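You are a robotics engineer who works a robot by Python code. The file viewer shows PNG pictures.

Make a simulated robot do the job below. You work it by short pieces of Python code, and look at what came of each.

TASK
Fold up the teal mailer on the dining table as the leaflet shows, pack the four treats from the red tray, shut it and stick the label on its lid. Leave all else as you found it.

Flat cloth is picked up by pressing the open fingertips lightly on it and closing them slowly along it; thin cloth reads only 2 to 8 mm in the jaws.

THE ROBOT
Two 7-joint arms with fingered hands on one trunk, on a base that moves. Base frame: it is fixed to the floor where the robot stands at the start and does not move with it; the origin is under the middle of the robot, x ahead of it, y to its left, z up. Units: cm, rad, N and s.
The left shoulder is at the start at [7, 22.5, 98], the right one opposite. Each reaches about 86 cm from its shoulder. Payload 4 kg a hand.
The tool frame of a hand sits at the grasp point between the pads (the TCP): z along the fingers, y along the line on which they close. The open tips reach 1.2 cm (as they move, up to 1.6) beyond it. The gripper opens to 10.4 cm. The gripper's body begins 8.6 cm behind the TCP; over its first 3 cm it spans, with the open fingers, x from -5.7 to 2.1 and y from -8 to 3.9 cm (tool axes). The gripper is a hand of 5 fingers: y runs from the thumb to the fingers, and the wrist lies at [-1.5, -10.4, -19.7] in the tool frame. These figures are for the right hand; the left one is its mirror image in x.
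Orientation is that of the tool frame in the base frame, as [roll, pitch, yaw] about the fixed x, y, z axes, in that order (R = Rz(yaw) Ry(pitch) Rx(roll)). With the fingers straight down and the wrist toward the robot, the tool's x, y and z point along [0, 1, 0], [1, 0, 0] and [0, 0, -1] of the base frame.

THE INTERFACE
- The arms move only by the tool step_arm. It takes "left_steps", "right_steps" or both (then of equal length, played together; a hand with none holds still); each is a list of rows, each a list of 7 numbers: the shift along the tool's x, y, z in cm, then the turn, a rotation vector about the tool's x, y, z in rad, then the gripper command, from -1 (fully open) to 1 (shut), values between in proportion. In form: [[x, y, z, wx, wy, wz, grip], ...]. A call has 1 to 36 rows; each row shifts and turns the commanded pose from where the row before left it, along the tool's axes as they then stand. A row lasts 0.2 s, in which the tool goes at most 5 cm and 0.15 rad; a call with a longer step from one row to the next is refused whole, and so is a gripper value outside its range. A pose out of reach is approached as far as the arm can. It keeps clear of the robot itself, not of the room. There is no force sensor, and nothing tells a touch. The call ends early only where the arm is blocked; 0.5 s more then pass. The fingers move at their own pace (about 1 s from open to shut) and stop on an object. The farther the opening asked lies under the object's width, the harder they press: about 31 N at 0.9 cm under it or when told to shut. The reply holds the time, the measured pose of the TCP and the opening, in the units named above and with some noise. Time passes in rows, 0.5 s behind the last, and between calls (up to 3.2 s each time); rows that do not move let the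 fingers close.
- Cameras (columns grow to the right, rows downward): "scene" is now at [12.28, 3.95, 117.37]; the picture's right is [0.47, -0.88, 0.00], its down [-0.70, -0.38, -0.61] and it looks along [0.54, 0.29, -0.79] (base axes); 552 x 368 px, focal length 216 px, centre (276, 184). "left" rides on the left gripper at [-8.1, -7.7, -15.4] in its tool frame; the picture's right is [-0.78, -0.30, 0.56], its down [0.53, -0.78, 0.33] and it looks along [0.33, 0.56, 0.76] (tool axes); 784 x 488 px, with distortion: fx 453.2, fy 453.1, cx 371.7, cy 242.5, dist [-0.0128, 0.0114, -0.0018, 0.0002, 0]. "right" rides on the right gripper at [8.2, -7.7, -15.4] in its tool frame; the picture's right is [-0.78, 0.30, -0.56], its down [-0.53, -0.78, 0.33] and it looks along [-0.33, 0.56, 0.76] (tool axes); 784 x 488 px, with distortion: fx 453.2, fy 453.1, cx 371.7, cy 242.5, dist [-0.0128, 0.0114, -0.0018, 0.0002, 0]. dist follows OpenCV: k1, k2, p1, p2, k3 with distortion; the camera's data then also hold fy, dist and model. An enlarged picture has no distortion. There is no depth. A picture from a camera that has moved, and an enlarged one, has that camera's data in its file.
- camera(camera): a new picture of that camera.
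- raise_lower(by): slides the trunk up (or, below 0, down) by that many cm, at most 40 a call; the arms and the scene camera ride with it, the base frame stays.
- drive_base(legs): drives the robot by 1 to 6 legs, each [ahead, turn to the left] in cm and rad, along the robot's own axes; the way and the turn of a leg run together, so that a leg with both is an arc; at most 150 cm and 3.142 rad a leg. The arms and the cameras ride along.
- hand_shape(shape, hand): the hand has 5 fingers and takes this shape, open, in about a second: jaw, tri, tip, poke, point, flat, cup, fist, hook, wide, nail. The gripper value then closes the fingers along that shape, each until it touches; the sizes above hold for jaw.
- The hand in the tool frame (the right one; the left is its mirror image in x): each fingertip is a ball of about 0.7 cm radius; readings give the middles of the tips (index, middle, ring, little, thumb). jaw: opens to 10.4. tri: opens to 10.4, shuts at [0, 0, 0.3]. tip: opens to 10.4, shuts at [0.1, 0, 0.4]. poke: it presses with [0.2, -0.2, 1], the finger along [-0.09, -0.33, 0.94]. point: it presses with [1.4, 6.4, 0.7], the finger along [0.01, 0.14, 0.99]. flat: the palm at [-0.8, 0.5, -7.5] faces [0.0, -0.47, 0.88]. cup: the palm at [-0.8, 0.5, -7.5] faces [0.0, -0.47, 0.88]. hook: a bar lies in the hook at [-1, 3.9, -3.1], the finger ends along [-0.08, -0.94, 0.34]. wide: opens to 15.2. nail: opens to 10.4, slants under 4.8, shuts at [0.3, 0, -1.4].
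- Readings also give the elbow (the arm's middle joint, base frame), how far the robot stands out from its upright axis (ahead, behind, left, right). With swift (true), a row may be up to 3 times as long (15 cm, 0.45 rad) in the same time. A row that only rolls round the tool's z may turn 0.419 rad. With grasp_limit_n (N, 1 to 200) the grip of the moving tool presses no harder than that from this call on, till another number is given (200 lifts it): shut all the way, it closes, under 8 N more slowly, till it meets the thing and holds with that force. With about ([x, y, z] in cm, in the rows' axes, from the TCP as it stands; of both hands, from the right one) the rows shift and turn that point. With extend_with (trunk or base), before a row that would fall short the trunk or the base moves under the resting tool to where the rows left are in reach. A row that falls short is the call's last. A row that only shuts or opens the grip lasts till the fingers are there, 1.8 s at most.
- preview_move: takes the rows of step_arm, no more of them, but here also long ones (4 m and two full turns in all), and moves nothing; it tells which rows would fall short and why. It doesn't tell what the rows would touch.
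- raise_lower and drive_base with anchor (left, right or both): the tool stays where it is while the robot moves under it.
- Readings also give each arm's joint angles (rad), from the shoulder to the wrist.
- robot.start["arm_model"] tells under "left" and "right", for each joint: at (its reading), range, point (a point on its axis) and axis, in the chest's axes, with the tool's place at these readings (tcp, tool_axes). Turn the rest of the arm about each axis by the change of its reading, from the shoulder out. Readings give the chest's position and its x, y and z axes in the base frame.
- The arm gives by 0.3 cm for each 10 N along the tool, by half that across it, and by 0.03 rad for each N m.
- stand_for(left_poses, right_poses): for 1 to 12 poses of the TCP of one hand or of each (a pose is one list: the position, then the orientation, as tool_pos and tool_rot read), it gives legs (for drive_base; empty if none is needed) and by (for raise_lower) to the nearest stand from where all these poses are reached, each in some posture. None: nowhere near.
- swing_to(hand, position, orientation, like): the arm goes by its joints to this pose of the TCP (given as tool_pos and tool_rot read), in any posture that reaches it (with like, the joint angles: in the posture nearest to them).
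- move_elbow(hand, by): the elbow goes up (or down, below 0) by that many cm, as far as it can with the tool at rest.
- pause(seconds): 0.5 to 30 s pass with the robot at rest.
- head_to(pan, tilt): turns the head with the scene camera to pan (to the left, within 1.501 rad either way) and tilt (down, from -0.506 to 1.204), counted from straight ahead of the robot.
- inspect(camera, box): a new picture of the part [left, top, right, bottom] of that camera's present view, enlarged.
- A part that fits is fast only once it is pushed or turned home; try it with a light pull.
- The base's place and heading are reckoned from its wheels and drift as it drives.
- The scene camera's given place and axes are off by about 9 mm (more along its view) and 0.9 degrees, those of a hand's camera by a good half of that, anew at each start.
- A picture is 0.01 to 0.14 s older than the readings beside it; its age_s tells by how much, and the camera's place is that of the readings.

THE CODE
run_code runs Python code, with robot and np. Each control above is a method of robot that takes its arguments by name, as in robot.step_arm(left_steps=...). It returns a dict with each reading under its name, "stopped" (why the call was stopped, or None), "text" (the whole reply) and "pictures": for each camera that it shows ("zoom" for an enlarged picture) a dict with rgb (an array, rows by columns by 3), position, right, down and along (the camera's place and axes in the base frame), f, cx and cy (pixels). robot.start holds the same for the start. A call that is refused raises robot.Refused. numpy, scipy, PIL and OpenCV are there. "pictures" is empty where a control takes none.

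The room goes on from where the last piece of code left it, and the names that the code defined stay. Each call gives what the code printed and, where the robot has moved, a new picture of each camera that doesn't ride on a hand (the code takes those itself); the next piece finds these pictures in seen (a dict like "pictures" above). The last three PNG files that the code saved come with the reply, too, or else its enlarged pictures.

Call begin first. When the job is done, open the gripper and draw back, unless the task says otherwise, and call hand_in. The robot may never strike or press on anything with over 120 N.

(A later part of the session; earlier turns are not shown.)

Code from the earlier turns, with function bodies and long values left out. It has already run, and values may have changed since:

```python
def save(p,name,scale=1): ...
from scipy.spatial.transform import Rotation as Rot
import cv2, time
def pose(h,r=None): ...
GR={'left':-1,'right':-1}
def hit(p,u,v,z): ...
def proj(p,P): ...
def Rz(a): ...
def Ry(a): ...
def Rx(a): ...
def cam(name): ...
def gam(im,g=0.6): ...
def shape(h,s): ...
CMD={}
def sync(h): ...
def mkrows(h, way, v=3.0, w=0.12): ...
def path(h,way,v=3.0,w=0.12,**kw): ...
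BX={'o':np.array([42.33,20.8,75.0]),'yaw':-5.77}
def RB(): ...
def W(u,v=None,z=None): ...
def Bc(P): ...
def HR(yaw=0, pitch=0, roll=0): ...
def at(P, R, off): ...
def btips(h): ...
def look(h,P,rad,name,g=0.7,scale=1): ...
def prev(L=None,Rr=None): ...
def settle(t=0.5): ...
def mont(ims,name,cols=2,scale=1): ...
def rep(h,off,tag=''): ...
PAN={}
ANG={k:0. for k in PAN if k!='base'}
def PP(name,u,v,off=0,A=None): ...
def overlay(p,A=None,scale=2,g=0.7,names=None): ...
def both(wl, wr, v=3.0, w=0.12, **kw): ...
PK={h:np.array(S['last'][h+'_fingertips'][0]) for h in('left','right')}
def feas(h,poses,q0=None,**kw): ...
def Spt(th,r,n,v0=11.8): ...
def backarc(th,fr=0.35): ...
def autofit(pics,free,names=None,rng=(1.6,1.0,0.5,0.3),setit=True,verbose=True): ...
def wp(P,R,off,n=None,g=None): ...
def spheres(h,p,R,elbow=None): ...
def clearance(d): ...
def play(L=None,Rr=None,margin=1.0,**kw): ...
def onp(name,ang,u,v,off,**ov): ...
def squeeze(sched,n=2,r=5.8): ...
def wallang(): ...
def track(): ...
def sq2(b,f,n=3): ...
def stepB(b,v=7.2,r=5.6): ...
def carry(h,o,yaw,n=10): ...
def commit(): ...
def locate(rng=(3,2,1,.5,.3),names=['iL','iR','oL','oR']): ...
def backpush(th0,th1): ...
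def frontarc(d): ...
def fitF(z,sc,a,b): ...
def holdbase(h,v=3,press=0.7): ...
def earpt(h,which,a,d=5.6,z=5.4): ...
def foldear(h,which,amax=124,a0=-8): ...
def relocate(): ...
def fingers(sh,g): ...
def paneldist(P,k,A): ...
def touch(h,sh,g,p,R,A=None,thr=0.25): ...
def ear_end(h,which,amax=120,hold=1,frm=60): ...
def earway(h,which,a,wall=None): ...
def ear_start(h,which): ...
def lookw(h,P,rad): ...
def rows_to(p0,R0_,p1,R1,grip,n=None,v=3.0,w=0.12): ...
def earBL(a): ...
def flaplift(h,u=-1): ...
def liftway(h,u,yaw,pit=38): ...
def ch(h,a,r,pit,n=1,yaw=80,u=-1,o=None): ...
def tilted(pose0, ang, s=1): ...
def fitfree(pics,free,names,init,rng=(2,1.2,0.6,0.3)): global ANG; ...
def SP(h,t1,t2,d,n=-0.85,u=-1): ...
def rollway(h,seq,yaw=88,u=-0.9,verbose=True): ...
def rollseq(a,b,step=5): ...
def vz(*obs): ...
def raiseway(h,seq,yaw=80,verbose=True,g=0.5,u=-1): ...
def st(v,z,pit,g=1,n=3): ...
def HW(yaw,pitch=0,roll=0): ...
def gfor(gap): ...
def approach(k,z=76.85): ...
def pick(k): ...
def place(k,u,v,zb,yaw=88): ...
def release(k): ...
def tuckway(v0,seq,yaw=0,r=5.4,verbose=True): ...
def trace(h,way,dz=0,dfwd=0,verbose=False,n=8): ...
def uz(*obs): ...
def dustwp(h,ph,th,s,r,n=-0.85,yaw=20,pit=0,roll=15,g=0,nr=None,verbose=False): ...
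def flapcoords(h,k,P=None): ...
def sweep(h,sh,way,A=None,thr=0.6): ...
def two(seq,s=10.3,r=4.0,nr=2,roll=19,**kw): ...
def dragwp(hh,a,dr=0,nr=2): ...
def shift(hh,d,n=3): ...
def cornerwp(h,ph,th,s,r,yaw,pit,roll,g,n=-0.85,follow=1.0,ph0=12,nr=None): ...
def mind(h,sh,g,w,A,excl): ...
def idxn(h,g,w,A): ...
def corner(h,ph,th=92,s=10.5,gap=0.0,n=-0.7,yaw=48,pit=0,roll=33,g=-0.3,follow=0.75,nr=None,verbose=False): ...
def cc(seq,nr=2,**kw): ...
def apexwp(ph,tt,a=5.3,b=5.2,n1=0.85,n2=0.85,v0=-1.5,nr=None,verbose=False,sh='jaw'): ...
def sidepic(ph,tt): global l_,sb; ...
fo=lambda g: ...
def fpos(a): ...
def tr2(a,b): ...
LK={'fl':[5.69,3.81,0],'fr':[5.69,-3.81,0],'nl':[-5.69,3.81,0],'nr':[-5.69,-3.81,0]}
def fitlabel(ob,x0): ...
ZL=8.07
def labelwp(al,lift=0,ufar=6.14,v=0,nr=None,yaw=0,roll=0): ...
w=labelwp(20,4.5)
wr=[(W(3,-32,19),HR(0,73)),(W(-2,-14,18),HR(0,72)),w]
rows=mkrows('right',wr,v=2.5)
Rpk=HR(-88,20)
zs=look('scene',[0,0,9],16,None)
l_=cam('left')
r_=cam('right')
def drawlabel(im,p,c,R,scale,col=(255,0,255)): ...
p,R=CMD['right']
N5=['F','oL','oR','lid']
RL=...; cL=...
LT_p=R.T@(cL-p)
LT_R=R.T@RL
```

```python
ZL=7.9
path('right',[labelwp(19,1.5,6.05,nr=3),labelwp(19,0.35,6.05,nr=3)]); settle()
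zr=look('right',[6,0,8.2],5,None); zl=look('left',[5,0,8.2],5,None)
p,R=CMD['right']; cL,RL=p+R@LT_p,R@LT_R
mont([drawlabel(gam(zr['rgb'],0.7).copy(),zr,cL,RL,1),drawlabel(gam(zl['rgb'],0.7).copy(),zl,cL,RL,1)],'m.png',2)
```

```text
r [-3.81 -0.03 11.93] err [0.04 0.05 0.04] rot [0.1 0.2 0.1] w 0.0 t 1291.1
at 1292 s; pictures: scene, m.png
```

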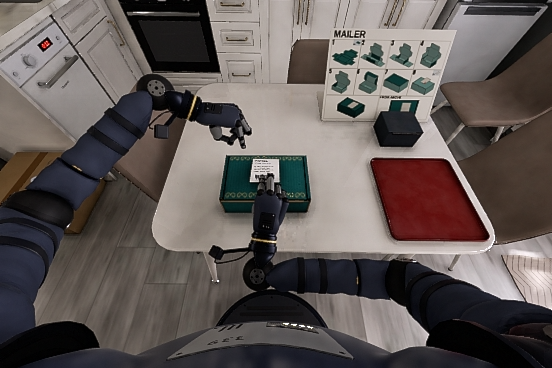

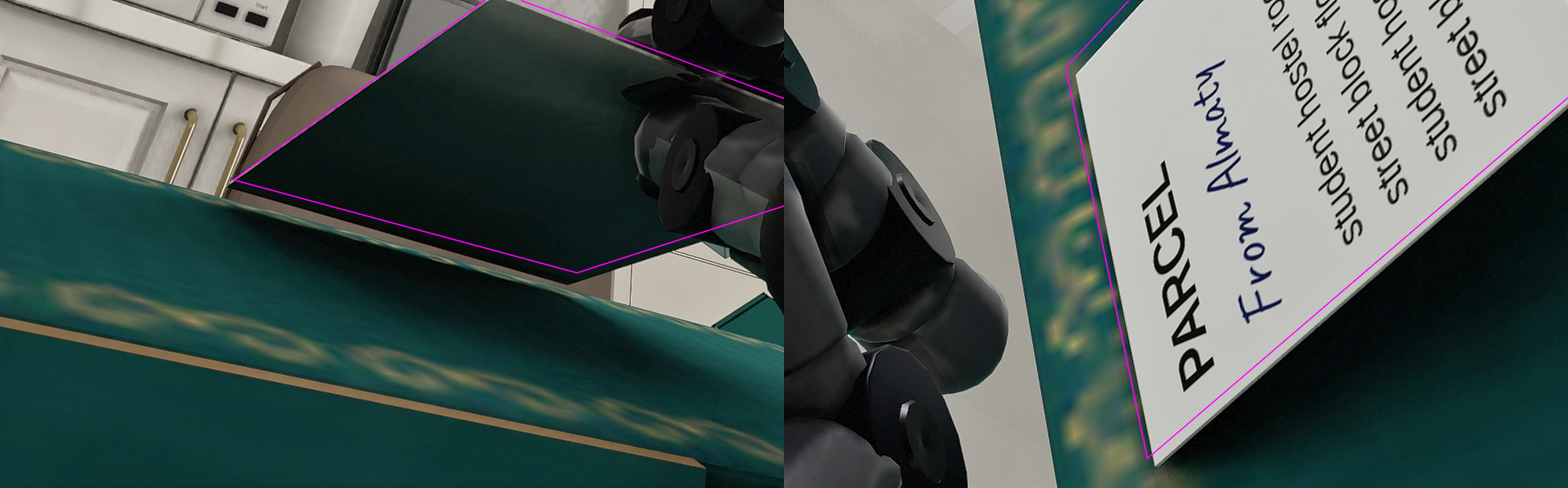

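```python
path('right',[labelwp(19,-0.05,6.05,nr=3,roll=-0.6)],quiet=True); settle()
path('left',[wp([5.1,0.5,11.5],Rpk,PK['left']),wp([5.1,0.3,9.5],Rpk,PK['left'],3)],quiet=True); settle()
zr0=look('right',[6,0,8.2],5,None)
path('left',[wp([5.1,0.3,8.85],Rpk,PK['left'],3)],quiet=True); rep('left',PK['left'])
zr=look('right',[6,0,8.2],5,None); zl=look('left',[4,0,8.2],7,None); zs=look('scene',[0,0,9],14,None)
mont([gam(zr0['rgb'],0.7),gam(zr['rgb'],0.7),gam(zl['rgb'],0.7)],'m.png',2); save(gam(zs['rgb'],0.7),'s.png',1.5)
```

```text
cmd [5.1  0.3  8.85] is [5.16 0.27 9.12] tips [ 5.15  0.23  9.06  4.72  2.13 13.04]
at 1297 s; pictures: scene, m.png, s.png
```

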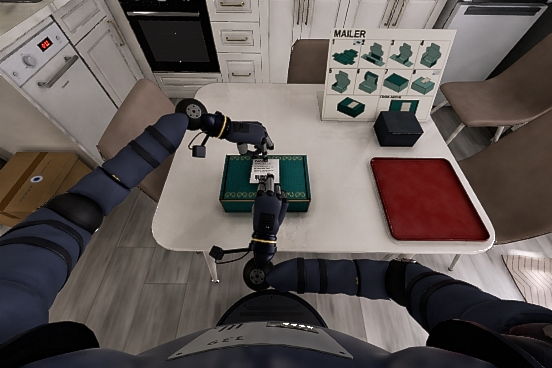

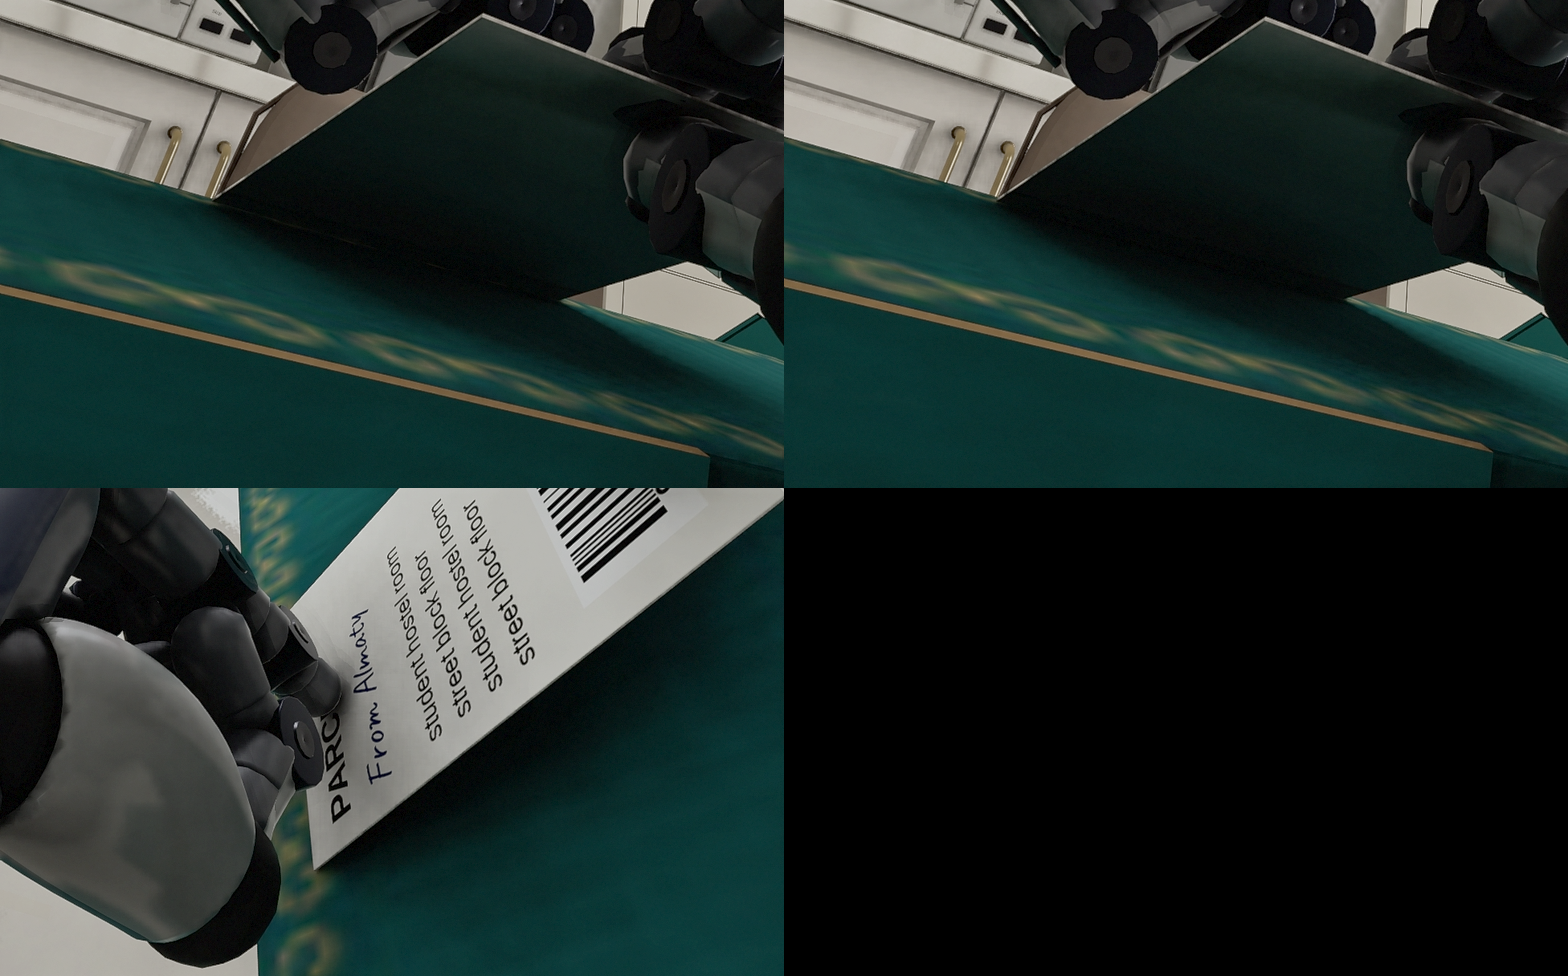

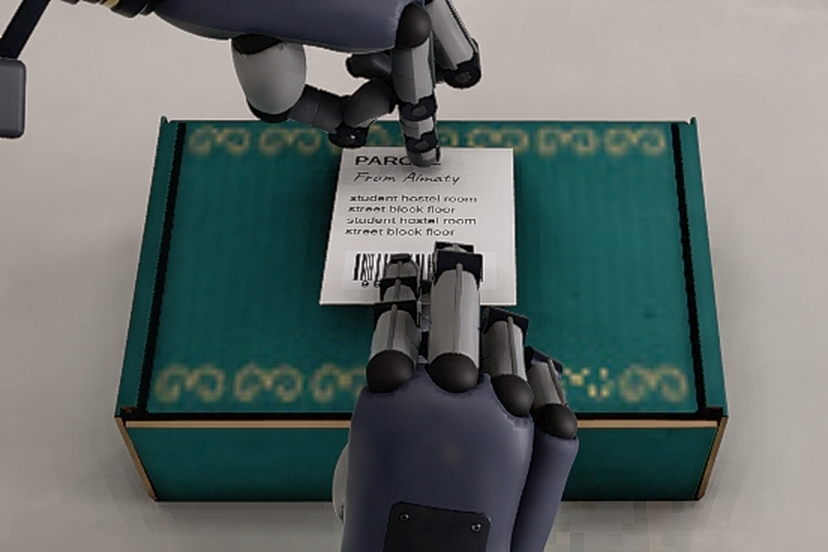

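```python
p,R=CMD['right']; ty=R@np.array([0,1.,0]); bu=RB()@np.array([1.,0,0])
path('right',[(p+0.35*ty,R,0.78,1),(p+0.75*ty,R,0.6,2)],quiet=True); settle()
zl0=look('left',[1,0,9],8,None)
p,R=CMD['right']; pl_,Rl=CMD['left']
both([(pl_+[0,0,-0.05],Rl,None,4),(pl_+[0,0,-0.3],Rl,None,3)],[(p-1.4*bu,R,None,4),(p-4*bu+[0,0,0.2],R,None,3)],quiet=True); settle()
zl=look('left',[1,0,9],8,None); zr=look('right',[0,0,8.2],7,None); zs=look('scene',[0,0,9],14,None)
mont([gam(zl0['rgb'],0.7),gam(zl['rgb'],0.7),gam(zr['rgb'],0.7)],'m.png',2); save(gam(zs['rgb'],0.7),'s.png',1.5); print(btips('left')[0])
```

```text
[4.93 0.28 8.71]
at 1301 s; pictures: scene, m.png, s.png
```

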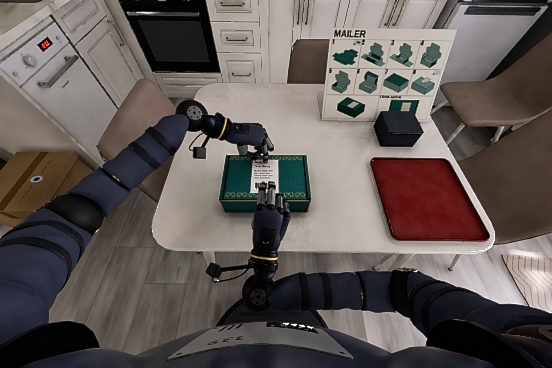

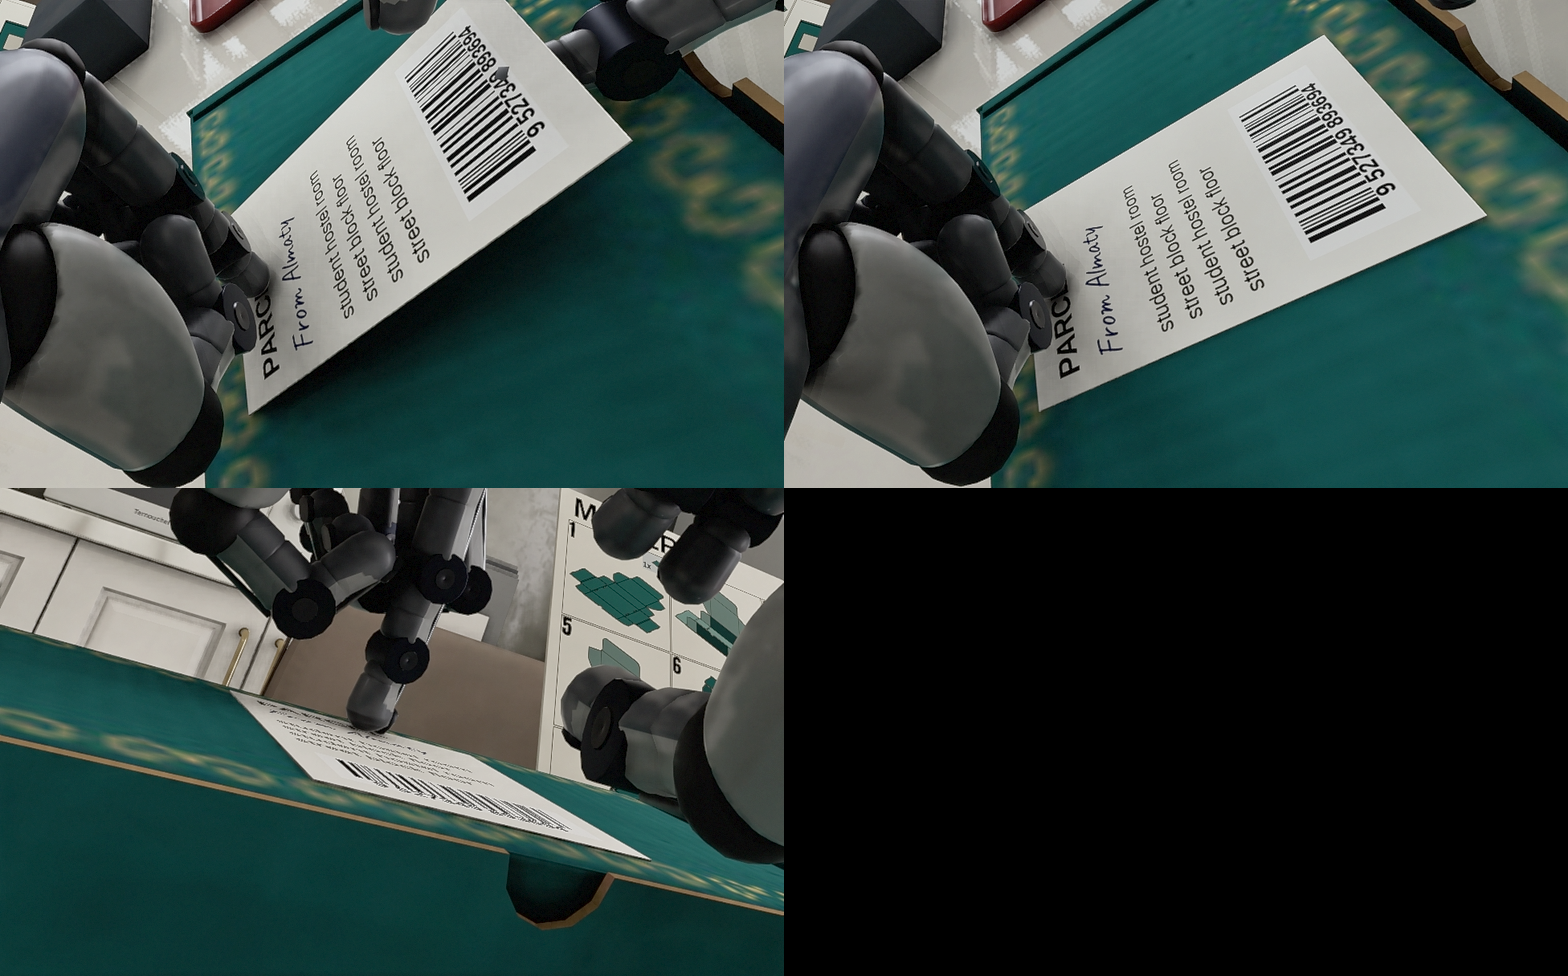

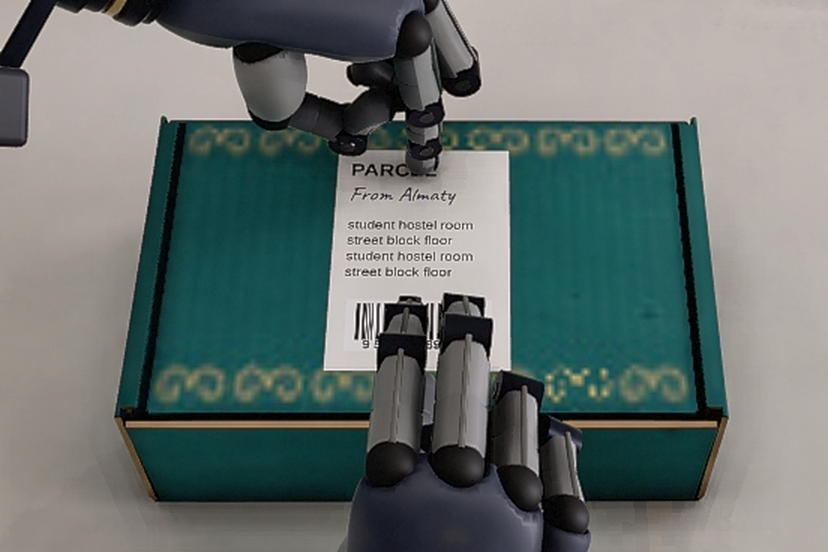

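```python
print(CMD, GR)
print(BX)
p=cam('scene'); save(p['rgb'],'s.png',2)
p=cam('left'); save(p['rgb'],'l.png',1)
p=cam('right'); save(p['rgb'],'r.png',1)
```

```text
{'left': (array([47.61, 22.99, 83.74]), array([[ 1.  , -0.04, -0.02],
       [-0.04, -0.94, -0.34],
       [ 0.  ,  0.34, -0.94]])), 'right': (array([34.64, 23.32, 87.4 ]), array([[ 0.14,  0.23,  0.96],
       [ 0.97, -0.2 , -0.1 ],
       [ 0.17,  0.95, -0.25]]))} {'left': -1.0, 'right': 0.6}
{'o': array([42.3 , 22.93, 75.  ]), 'yaw': np.float64(-4.546766412988649)}
at 1301 s; pictures: s.png, l.png, r.png
```

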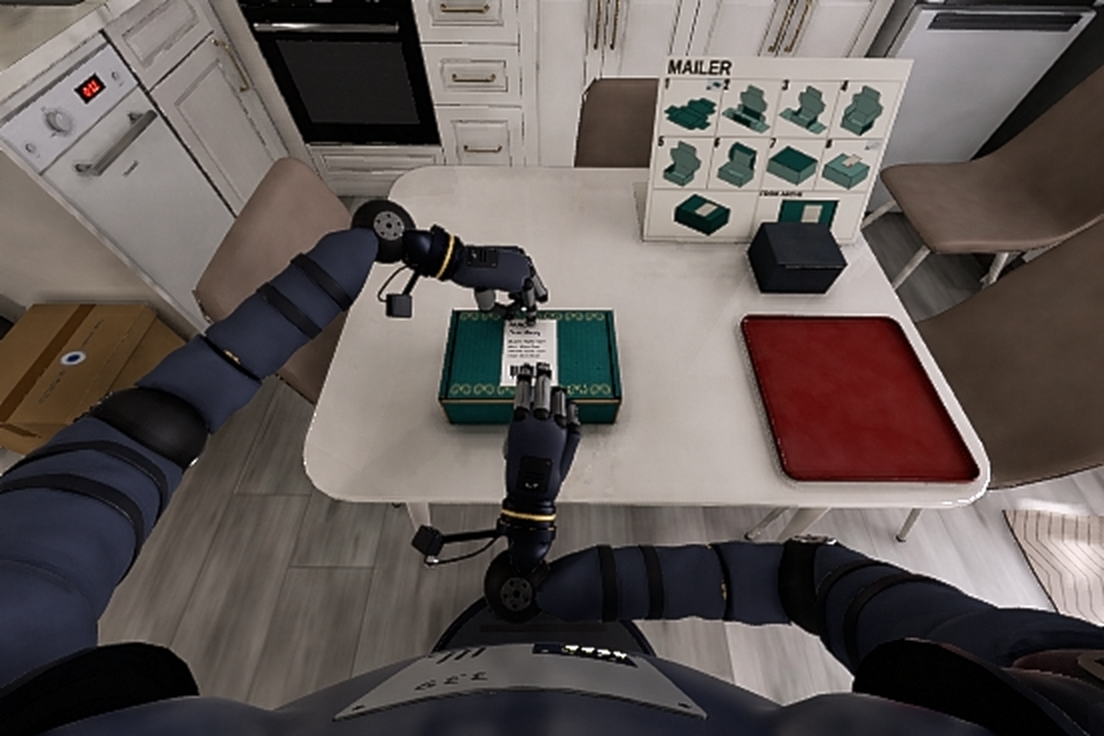

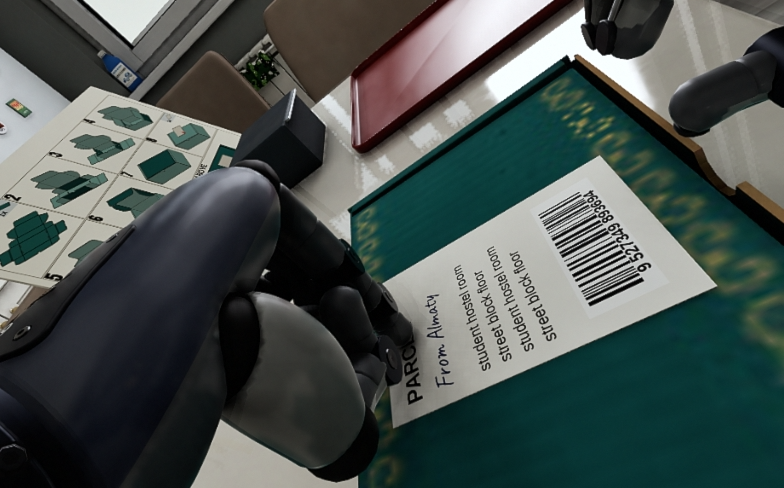

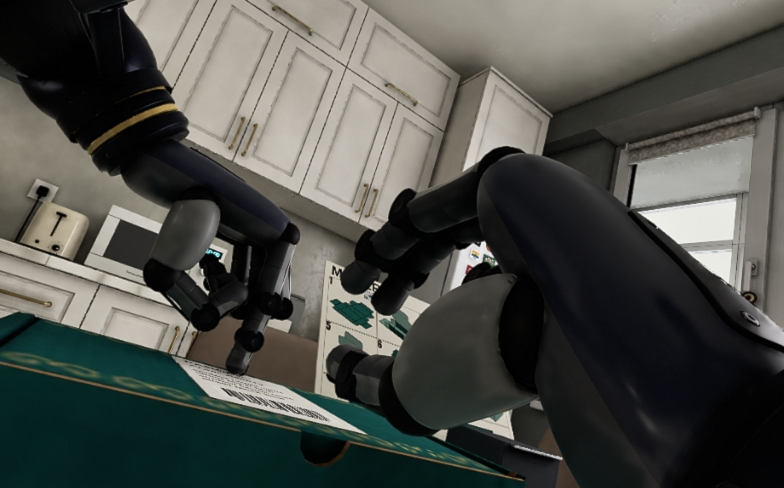

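```python
p,R=CMD['right']
way=[(p+np.array([-0.5,0,4.0]),R),(p+np.array([-1.5,-12,8.0]),R),(p+np.array([-2.5,-24,10.0]),R)]
print(feas('right',[(w[0],w[1]) for w in way]))
r=path('right',way,v=2.5)
print(r['stopped'])
rep('left',PK['left'])
p=cam('left'); save(p['rgb'],'l.png',1)
```

```text
r [ 0.02  0.19 -1.22  1.96 -1.83 -1.32  1.62] err 0.0 margin 0.56 elbow [-39.91 -28.46   6.57]
   r [-0.12  0.51 -1.    2.31 -1.72 -1.19  1.64] err 0.0 margin 0.2 elbow [-43.61 -38.83   9.81]
   r [-0.32  0.94 -0.69  2.48 -1.58 -1.22  1.91] err 0.0 margin 0.04 elbow [-45.99 -50.04  19.38]
None
r [ -8.22 -24.37  22.32] err [ 0.03 -0.03 -0.08] rot [ 0.1  0.2 -0. ] w 1.92 t 1304.7
None
 cmd [5.1  0.3  8.55] is [4.96 0.3  8.65] tips [ 4.76  1.28  8.58  4.48  2.17 12.58]
at 1305 s; pictures: scene, l.png
```

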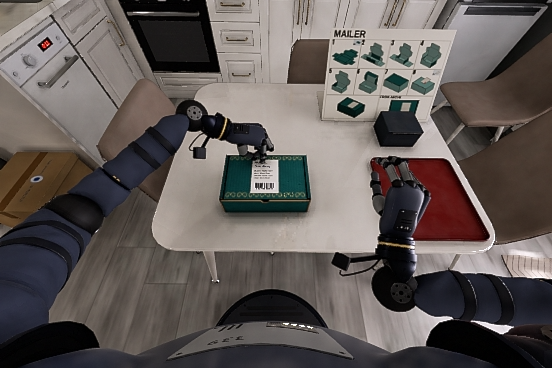

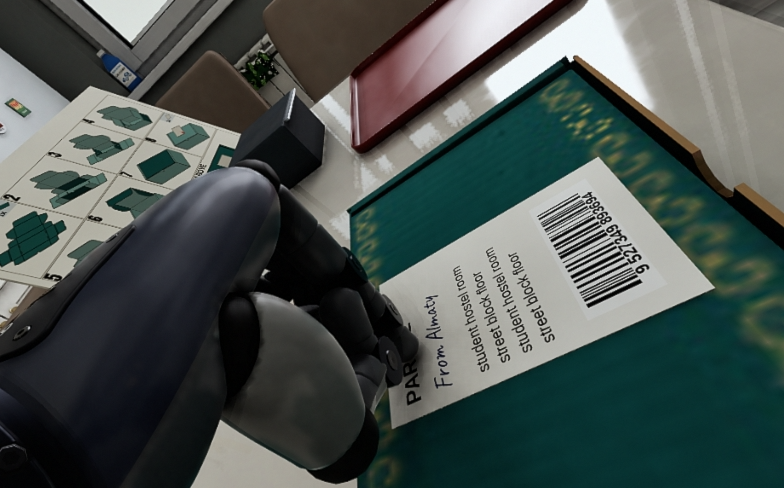

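```python
z=robot.inspect(camera='scene',box=[315,25,460,125])['pictures']['zoom']; save(z['rgb'],'leaf.png',1.5)
z=robot.inspect(camera='scene',box=[210,140,320,220])['pictures']['zoom']; save(z['rgb'],'box.png',1.5)
print(btips('left'))
```

```text
[[ 4.76  1.28  8.58]
 [ 5.96  2.52 13.05]
 [ 7.55  3.13 13.73]
 [ 8.71  3.61 14.44]
 [ 4.48  2.17 12.58]]
at 1305 s; pictures: leaf.png, box.png
```

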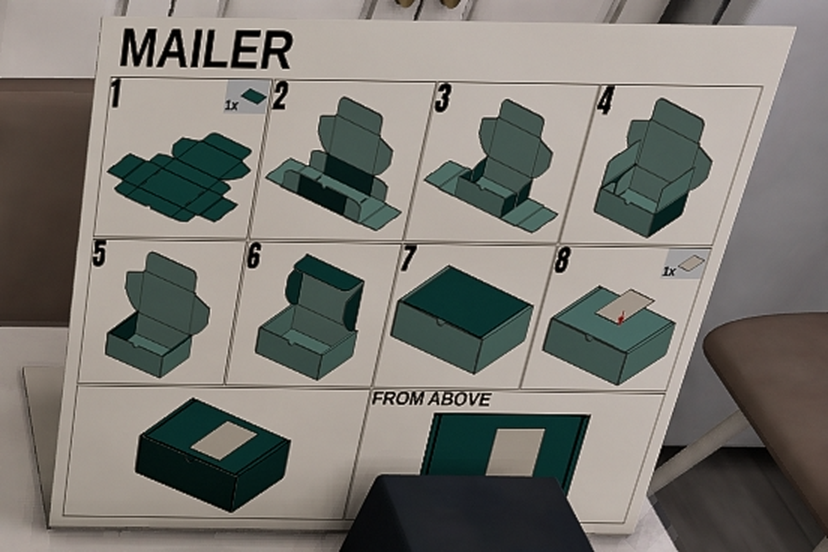

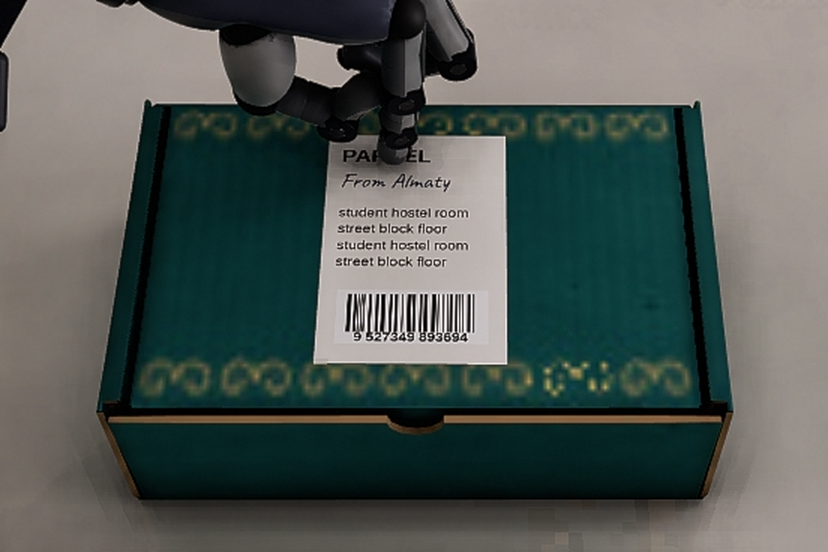

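```python
off=PK['left']
r=path('left',[wp((5.1,0.3,10.5),Rpk,off)],v=1.0)
rep('left',off,'up')
r=path('left',[wp((1.5,0.0,10.0),Rpk,off),wp((1.5,0.0,9.0),Rpk,off),wp((1.5,0.0,8.4),Rpk,off,n=3)],v=1.5)
rep('left',off,'mid')
p=cam('left'); save(p['rgb'],'l.png',1)
z=robot.inspect(camera='scene',box=[210,140,320,220])['pictures']['zoom']; save(z['rgb'],'box.png',1.5)
```

```text
l [ 5.16  0.55 10.71] err [-0.13  0.07  0.02] rot [0.1 0.1 0.1] w 0.0 t 1306.1
up cmd [ 5.1  0.3 10.5] is [ 4.92  0.34 10.49] tips [ 4.85  0.41 10.41  4.48  2.23 14.43]
l [1.6  0.05 8.64] err [-0.09 -0.14  0.05] rot [-0.   0.1  0.2] w 0.0 t 1308.3
mid cmd [1.5 0.  8.4] is [ 1.4  -0.14  8.43] tips [ 1.43 -0.15  8.3   0.95  1.75 12.37]
at 1309 s; pictures: scene, l.png, box.png
```

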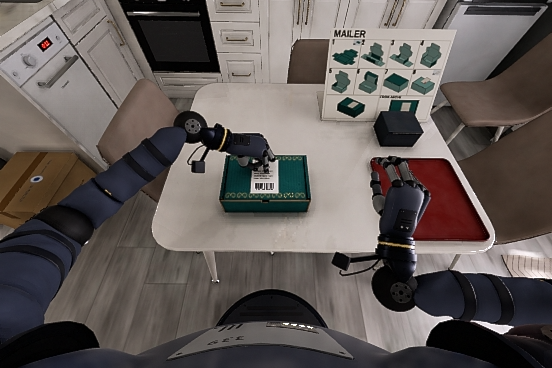

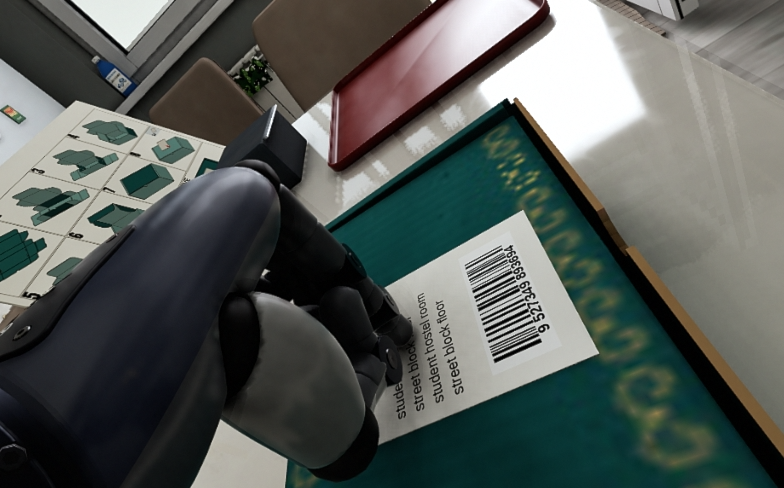

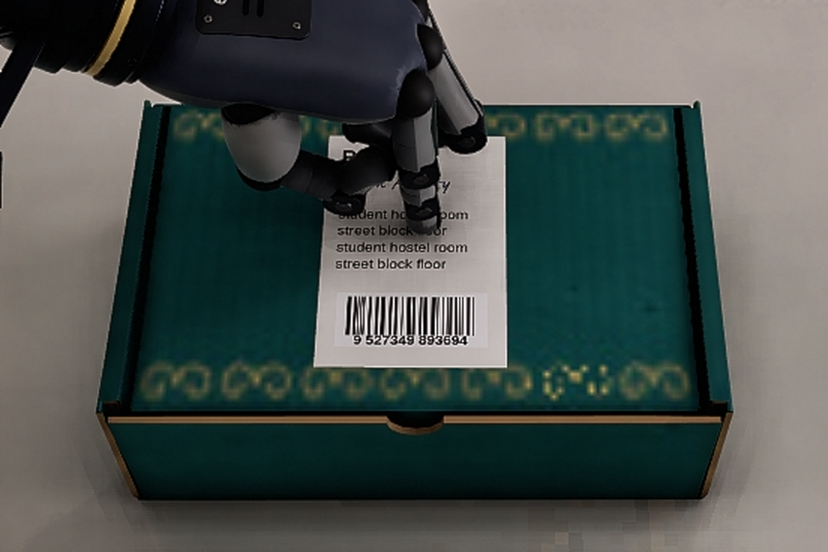

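```python
for z in (8.25,8.1):
    r=path('left',[wp((1.5,0.0,z),Rpk,off,n=2)],v=1.0,quiet=True)
    rep('left',off,'z%.2f'%z)
p=cam('left'); save(p['rgb'],'l.png',1)
z=robot.inspect(camera='scene',box=[210,140,320,220])['pictures']['zoom']; save(z['rgb'],'box.png',1.5)
```

```text
z8.25 cmd [ 1.5  -0.    8.25] is [ 1.45 -0.21  8.53] tips [ 1.38 -0.08  8.41  1.    1.7  12.46]
z8.10 cmd [ 1.5 -0.   8.1] is [ 1.39 -0.13  8.47] tips [ 1.33 -0.09  8.4   0.94  1.77 12.4 ]
at 1312 s; pictures: scene, l.png, box.png
```

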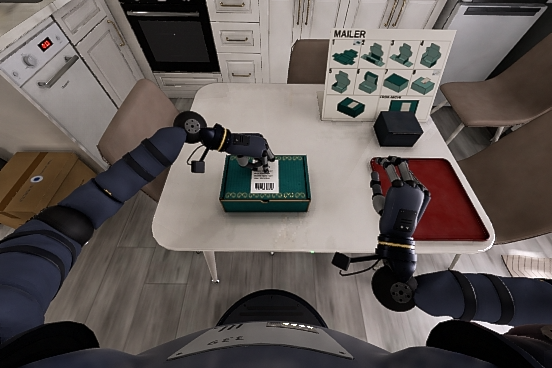

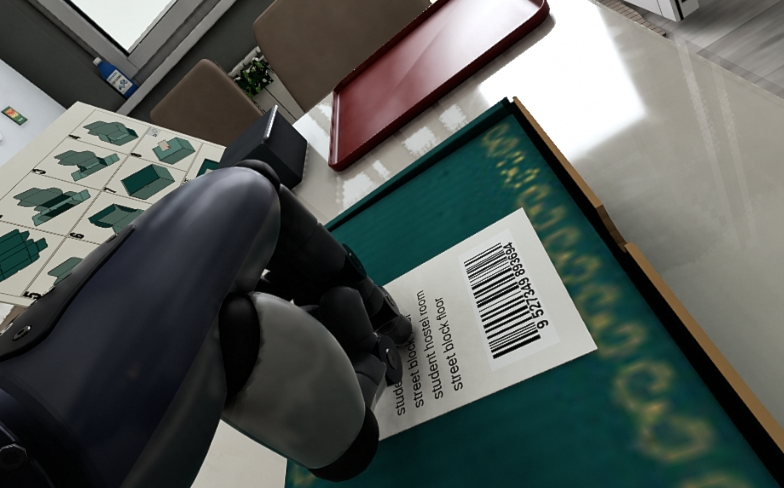

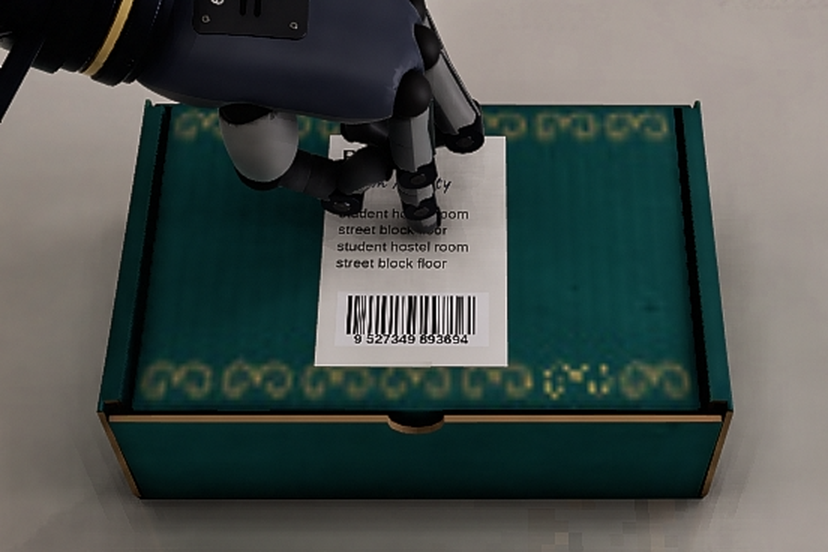

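```python
def zb(u): return 8.47+(u-1.4)*0.035
def press(u,v,d=0.25):
    z=zb(u)
    c=Bc(CMD['left'][0]+CMD['left'][1]@off)
    way=[wp((c[0],c[1],9.6),Rpk,off,n=2),wp((u,v,9.6),Rpk,off),wp((u,v,z+0.2),Rpk,off,n=2),wp((u,v,z-d),Rpk,off,n=2),wp((u,v,z-d),Rpk,off,n=3)]
    r=path('left',way,v=1.5,quiet=True)
    p,R=pose('left'); print((u,v),'cmd',round(z-d,2),'is',Bc(p+R@off),'tip',btips('left')[0],r['stopped'])
for u,v in [(-1.3,0),(-4.0,0),(-4.0,-2.5),(-4.0,2.5)]:
    press(u,v)
p=cam('left'); save(p['rgb'],'l.png',1)
z=robot.inspect(camera='scene',box=[210,140,320,220])['pictures']['zoom']; save(z['rgb'],'box.png',1.5)
```

```text
(-1.3, 0) cmd 8.13 is [-1.46 -0.05  8.41] tip [-1.52 -0.01  8.34] None
(-4.0, 0) cmd 8.03 is [-3.94 -0.    8.38] tip [-4.    0.03  8.31] None
(-4.0, -2.5) cmd 8.03 is [-3.97 -2.37  8.38] tip [-4.03 -2.34  8.31] None
(-4.0, 2.5) cmd 8.03 is [-4.02  2.43  8.32] tip [-4.08  2.47  8.25] None
at 1322 s; pictures: scene, l.png, box.png
```

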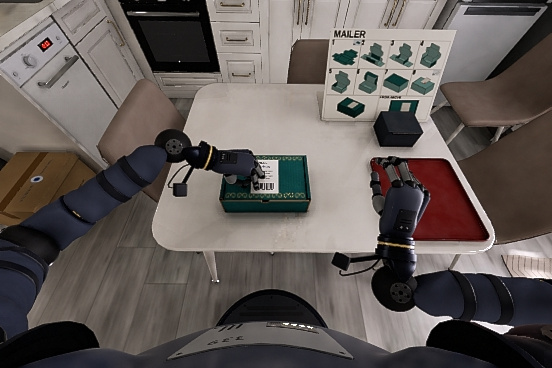

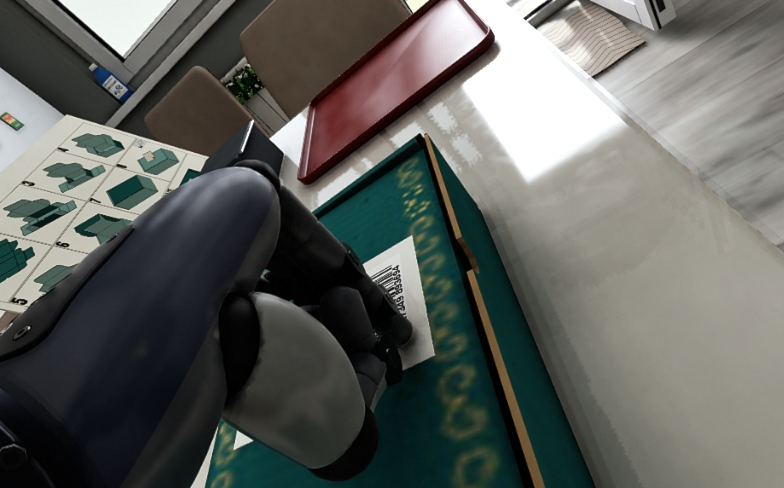

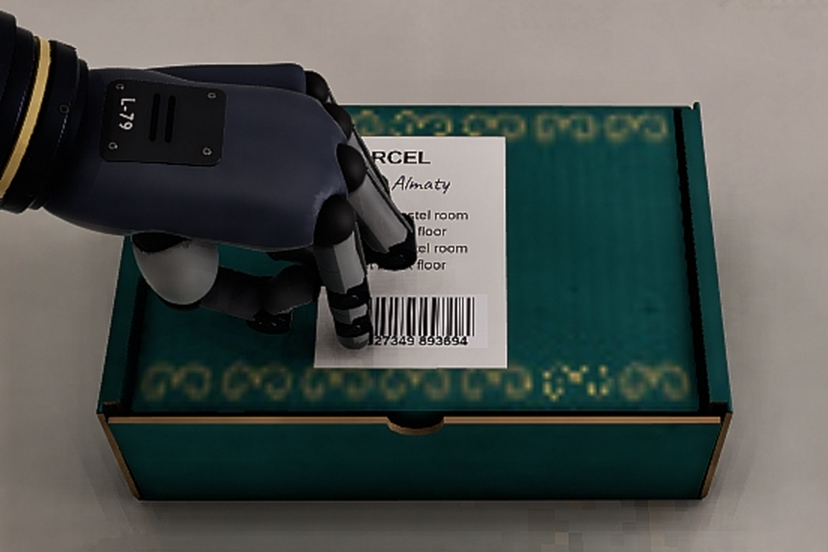

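```python
for u,v in [(0.3,2.5),(4.6,2.5),(4.6,0),(4.6,-2.5),(0.3,-2.5),(0.3,0)]:
    press(u,v)
r=path('left',[wp((0.3,0,12.5),Rpk,off)],v=1.5)
robot.pause(seconds=2)
p=cam('left'); save(p['rgb'],'l.png',1)
z=robot.inspect(camera='scene',box=[210,140,320,220])['pictures']['zoom']; save(z['rgb'],'box.png',1.5)
```

```text
(0.3, 2.5) cmd 8.18 is [0.31 2.37 8.56] tip [0.25 2.41 8.49] None
(4.6, 2.5) cmd 8.33 is [4.6  2.36 8.66] tip [4.54 2.4  8.59] None
(4.6, 0) cmd 8.33 is [4.66 0.06 8.64] tip [4.67 0.02 8.59] None
(4.6, -2.5) cmd 8.33 is [ 4.47 -2.51  8.7 ] tip [ 4.42 -2.43  8.61] None
(0.3, -2.5) cmd 8.18 is [ 0.28 -2.58  8.43] tip [ 0.3  -2.58  8.45] None
(0.3, 0) cmd 8.18 is [0.21 0.11 8.52] tip [0.18 0.22 8.38] None
l [ 0.44  0.4  12.71] err [-0.05  0.21  0.02] rot [0.1 0.1 0.1] w 0.0 t 1337.3
at 1339 s; pictures: scene, l.png, box.png
```

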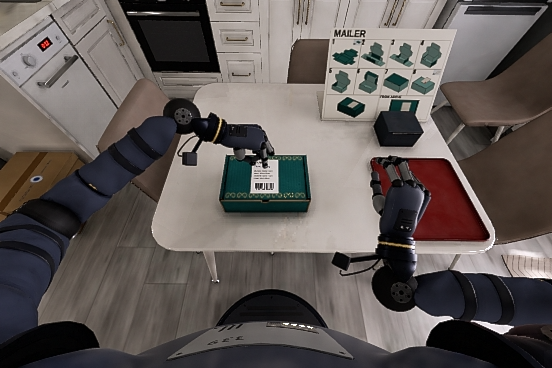

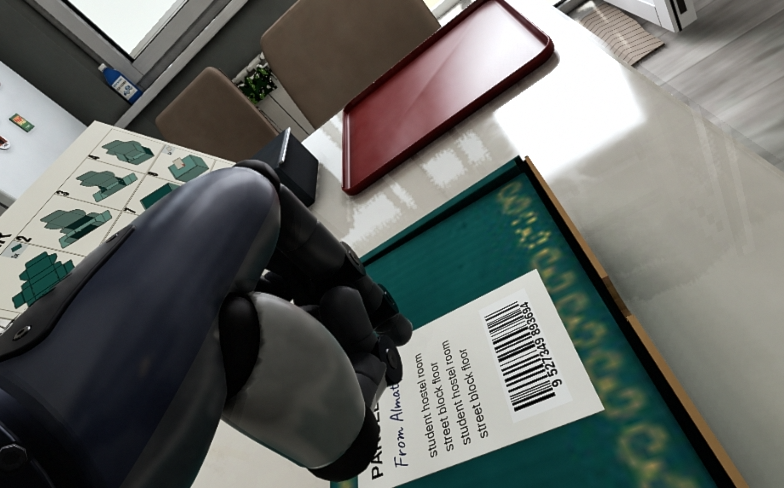

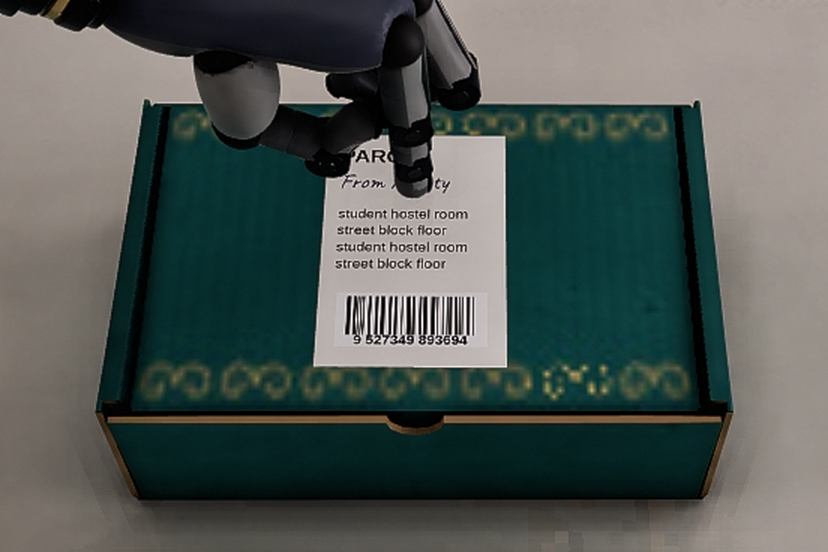

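```python
print(ANG); print(PK)
z=look('left',(-8.5,-11.5,7),3.5,'c1.png')
z=look('left',(-8.5,0,7),3.5,'c2.png')
p=cam('right'); save(p['rgb'],'r.png',1)
```

```text
{'F': np.float64(86.817257188784), 'B': 88.5, 'lid': 91.5, 'tuck': 87, 'eFL': 90, 'eBL': 90, 'oL': 90, 'sL': 90, 'iL': 90, 'dL': 88, 'eFR': 90, 'eBR': 90, 'oR': 90, 'sR': 90, 'iR': 90, 'dR': 88}
{'left': array([-0.2 ,  0.1 ,  0.24]), 'right': array([ 0.2 , -0.04,  0.29])}
at 1339 s; pictures: c1.png, c2.png, r.png
```

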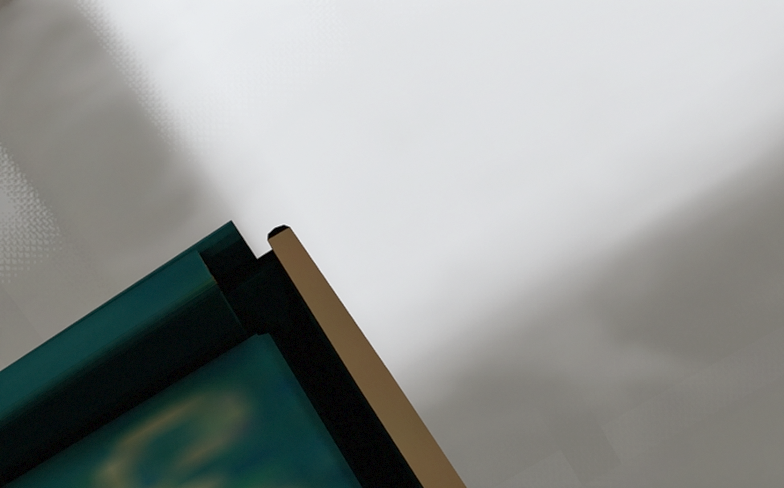

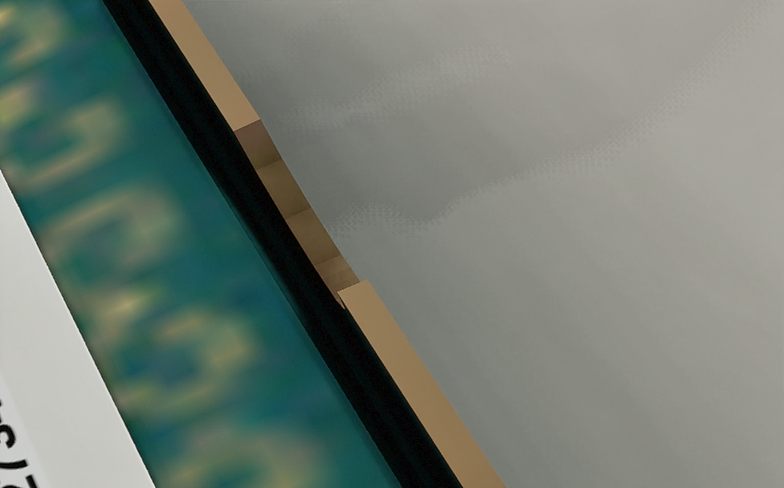

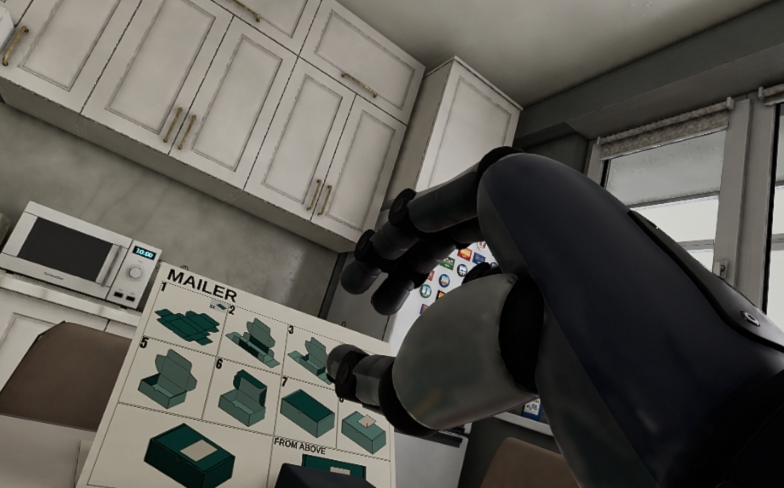

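```python
print(PAN['F'][3]); print([PP('F',a,b,0,ANG) for a,b in PAN['F'][3]])
print([PP('B',a,b,0,ANG) for a,b in PAN['B'][3]])
print(z['rgb'].shape)
for px in [(260,120),(233,131),(366,281),(338,291),(184,0),(504,488),(104,0),(398,488)]:
    print(px,Bc(hit(z,px[0],px[1],75+7.8)))
offr=PK['right']
for pit in (45,55,65):
  for yaw in (0,20,35):
    Rr1=HR(yaw,pit)
    print(pit,yaw); feas('right',[(at((-12,-4,12),Rr1,offr),Rr1),(at((-9.2,-4,6.3),Rr1,offr),Rr1)])
    print(touch('right','poke',-1,at((-9.2,-4,6.3),Rr1,offr),Rr1,thr=1.5))
```

```text
[(-7.65, -11.8), (-15.4, -11.8), (-15.4, 11.8), (-7.65, 11.8)]
[array([ -7.65, -11.8 ,   0.15]), array([ -8.08, -11.8 ,   7.89]), array([-8.08, 11.8 ,  7.89]), array([-7.65, 11.8 ,  0.15])]
[array([  7.75, -11.8 ,   0.15]), array([  7.96, -11.8 ,   8.1 ]), array([ 7.96, 11.8 ,  8.1 ]), array([ 7.75, 11.8 ,  0.15])]
(488, 784, 3)
(260, 120) [-8.07 -1.    7.8 ]
(233, 131) [-7.79 -1.03  7.8 ]
(366, 281) [-8.07  1.21  7.8 ]
(338, 291) [-7.82  1.18  7.8 ]
(184, 0) [-8.09 -2.93  7.8 ]
(504, 488) [-8.09  3.54  7.8 ]
(104, 0) [-7.37 -3.49  7.8 ]
(398, 488) [-7.37  3.19  7.8 ]
45 0
   r [-0.24  0.26 -1.06  2.34 -1.29 -1.17  1.03] err 0.0 margin 0.17 elbow [-47.89 -30.9    7.71]
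   r [-0.2   0.29 -1.    2.16 -1.29 -1.09  1.22] err 0.0 margin 0.36 elbow [-46.46 -31.92   7.67]
['F:itip 0.3', 'tuck:itip 1.2']
45 20
   r [-0.1   0.58 -1.04  2.46 -0.94 -0.95  1.05] err 0.0 margin 0.06 elbow [-43.14 -40.68  10.81]
   r [-0.18  0.52 -0.9   2.25 -1.01 -0.73  1.17] err 0.0 margin 0.26 elbow [-45.24 -39.17  10.2 ]
['F:itip 0.3', 'tuck:itip 1.2']
45 35
   r [ 0.05  0.81 -1.04  2.47 -0.72 -0.71  1.14] err 0.0 margin 0.05 elbow [-39.   -46.82  15.42]
   r [-0.14  0.66 -0.8   2.25 -0.71 -0.43  1.05] err 0.0 margin 0.26 elbow [-43.6  -43.21  12.46]
['F:itip 0.3', 'F:r2.0 1.5', 'tuck:itip 1.2']
55 0
   r [-0.2   0.34 -1.13  2.25 -1.53 -1.15  1.27] err 0.0 margin 0.27 elbow [-46.81 -33.33   8.11]
   r [-0.15  0.34 -1.08  2.05 -1.54 -1.12  1.47] err 0.0 margin 0.46 elbow [-45.08 -33.64   7.94]
['F:itip 0.3', 'tuck:itip 1.2']
55 20
   r [-0.11  0.63 -1.1   2.36 -1.3  -0.88  1.38] err 0.0 margin 0.15 elbow [-43.25 -42.19  11.74]
   r [-0.11  0.59 -1.03  2.15 -1.42 -0.78  1.6 ] err 0.0 margin 0.37 elbow [-43.21 -41.13  11.07]
['F:itip 0.3', 'tuck:itip 1.2']
55 35
   r [-0.02  0.82 -1.05  2.37 -1.22 -0.61  1.55] err 0.0 margin 0.14 elbow [-40.67 -47.14  15.62]
   r [-0.06  0.74 -0.97  2.15 -1.47 -0.49  1.82] err 0.0 margin 0.37 elbow [-41.49 -45.07  13.78]
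['F:itip 0.3', 'tuck:itip 1.2']
65 0
   r [-0.14  0.39 -1.2   2.13 -1.73 -1.21  1.49] err 0.0 margin 0.38 elbow [-44.84 -34.88   8.32]
   r [-0.08  0.38 -1.17  1.92 -1.73 -1.22  1.67] err 0.0 margin 0.59 elbow [-42.88 -34.57   8.05]
['F:itip 0.3', 'tuck:itip 1.2', 'table:wrist 0.6']
65 20
   r [-0.02  0.67 -1.22  2.24 -1.62 -0.96  1.69] err 0.0 margin 0.27 elbow [-41.15 -43.14  12.32]
   r [ 0.05  0.64 -1.25  2.02 -1.69 -0.98  1.9 ] err 0.0 margin 0.5 elbow [-39.18 -42.21  11.77]
['F:itip 0.3', 'tuck:itip 1.2', 'table:wrist 0.6']
65 35
   r [ 0.13  0.86 -1.27  2.25 -1.65 -0.78  1.97] err 0.0 margin 0.26 elbow [-37.61 -47.79  16.55]
   r [ 0.25  0.8  -1.38  2.02 -1.75 -0.85  2.17] err 0.0 margin 0.5 elbow [-34.82 -46.41  15.8 ]
['F:itip 0.3', 'tuck:itip 1.2', 'table:wrist 0.6']
at 1339 s; pictures: none, as the robot has not moved
```

```python
shape('right','poke'); sync('right')
Rr1=HR(10,55)
way=[wp((-12,-14,16),Rr1,offr),wp((-12,-4,11),Rr1,offr),wp((-10.5,-3.5,6.4),Rr1,offr)]
print(sweep('right','poke',way,thr=1.0))
r=path('right',way,v=2.5); print(r['stopped'])
rep('right',offr)
r=path('left',[wp((2.5,0,9.4),Rpk,off),wp((2.5,0,8.28),Rpk,off,n=4)],v=1.5)
rep('left',off)
z=look('left',(-8.5,-4,7),5,'c2.png')
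p=cam('right'); save(gam(p['rgb'],0.7),'r.png',1)
```

```text
[]
Traceback (most recent call last):
  File "code264", line 5, in <module>
    r=path('right',way,v=2.5); print(r['stopped'])
  File "code18", line 48, in path
    return play(L=rows,**kw) if h=='left' else play(Rr=rows,**kw)
                                               ~~~~^^^^^^^^^^^^^^
  File "code82", line 38, in play
    return _play(L=L,Rr=Rr,**kw)
  File "code27", line 16, in play
    if e: raise Bad('preview (chunk %d): %s'%(i,e))
          ^^^^^^^^^^^^^^^^^^^^^^^^^^^^^^^^^^^^^^^^^
Bad: preview (chunk 0): ['right hand would fall short: row 4, 6 (row 4: joint 4 at its end (1 is at the shoulder); short by 2.0 cm and 0.087 rad; another posture of the arm reaches the last pose; with extend_with the robot looks for a place from which the rows are in reach)']
at 1341 s; pictures: scene
```

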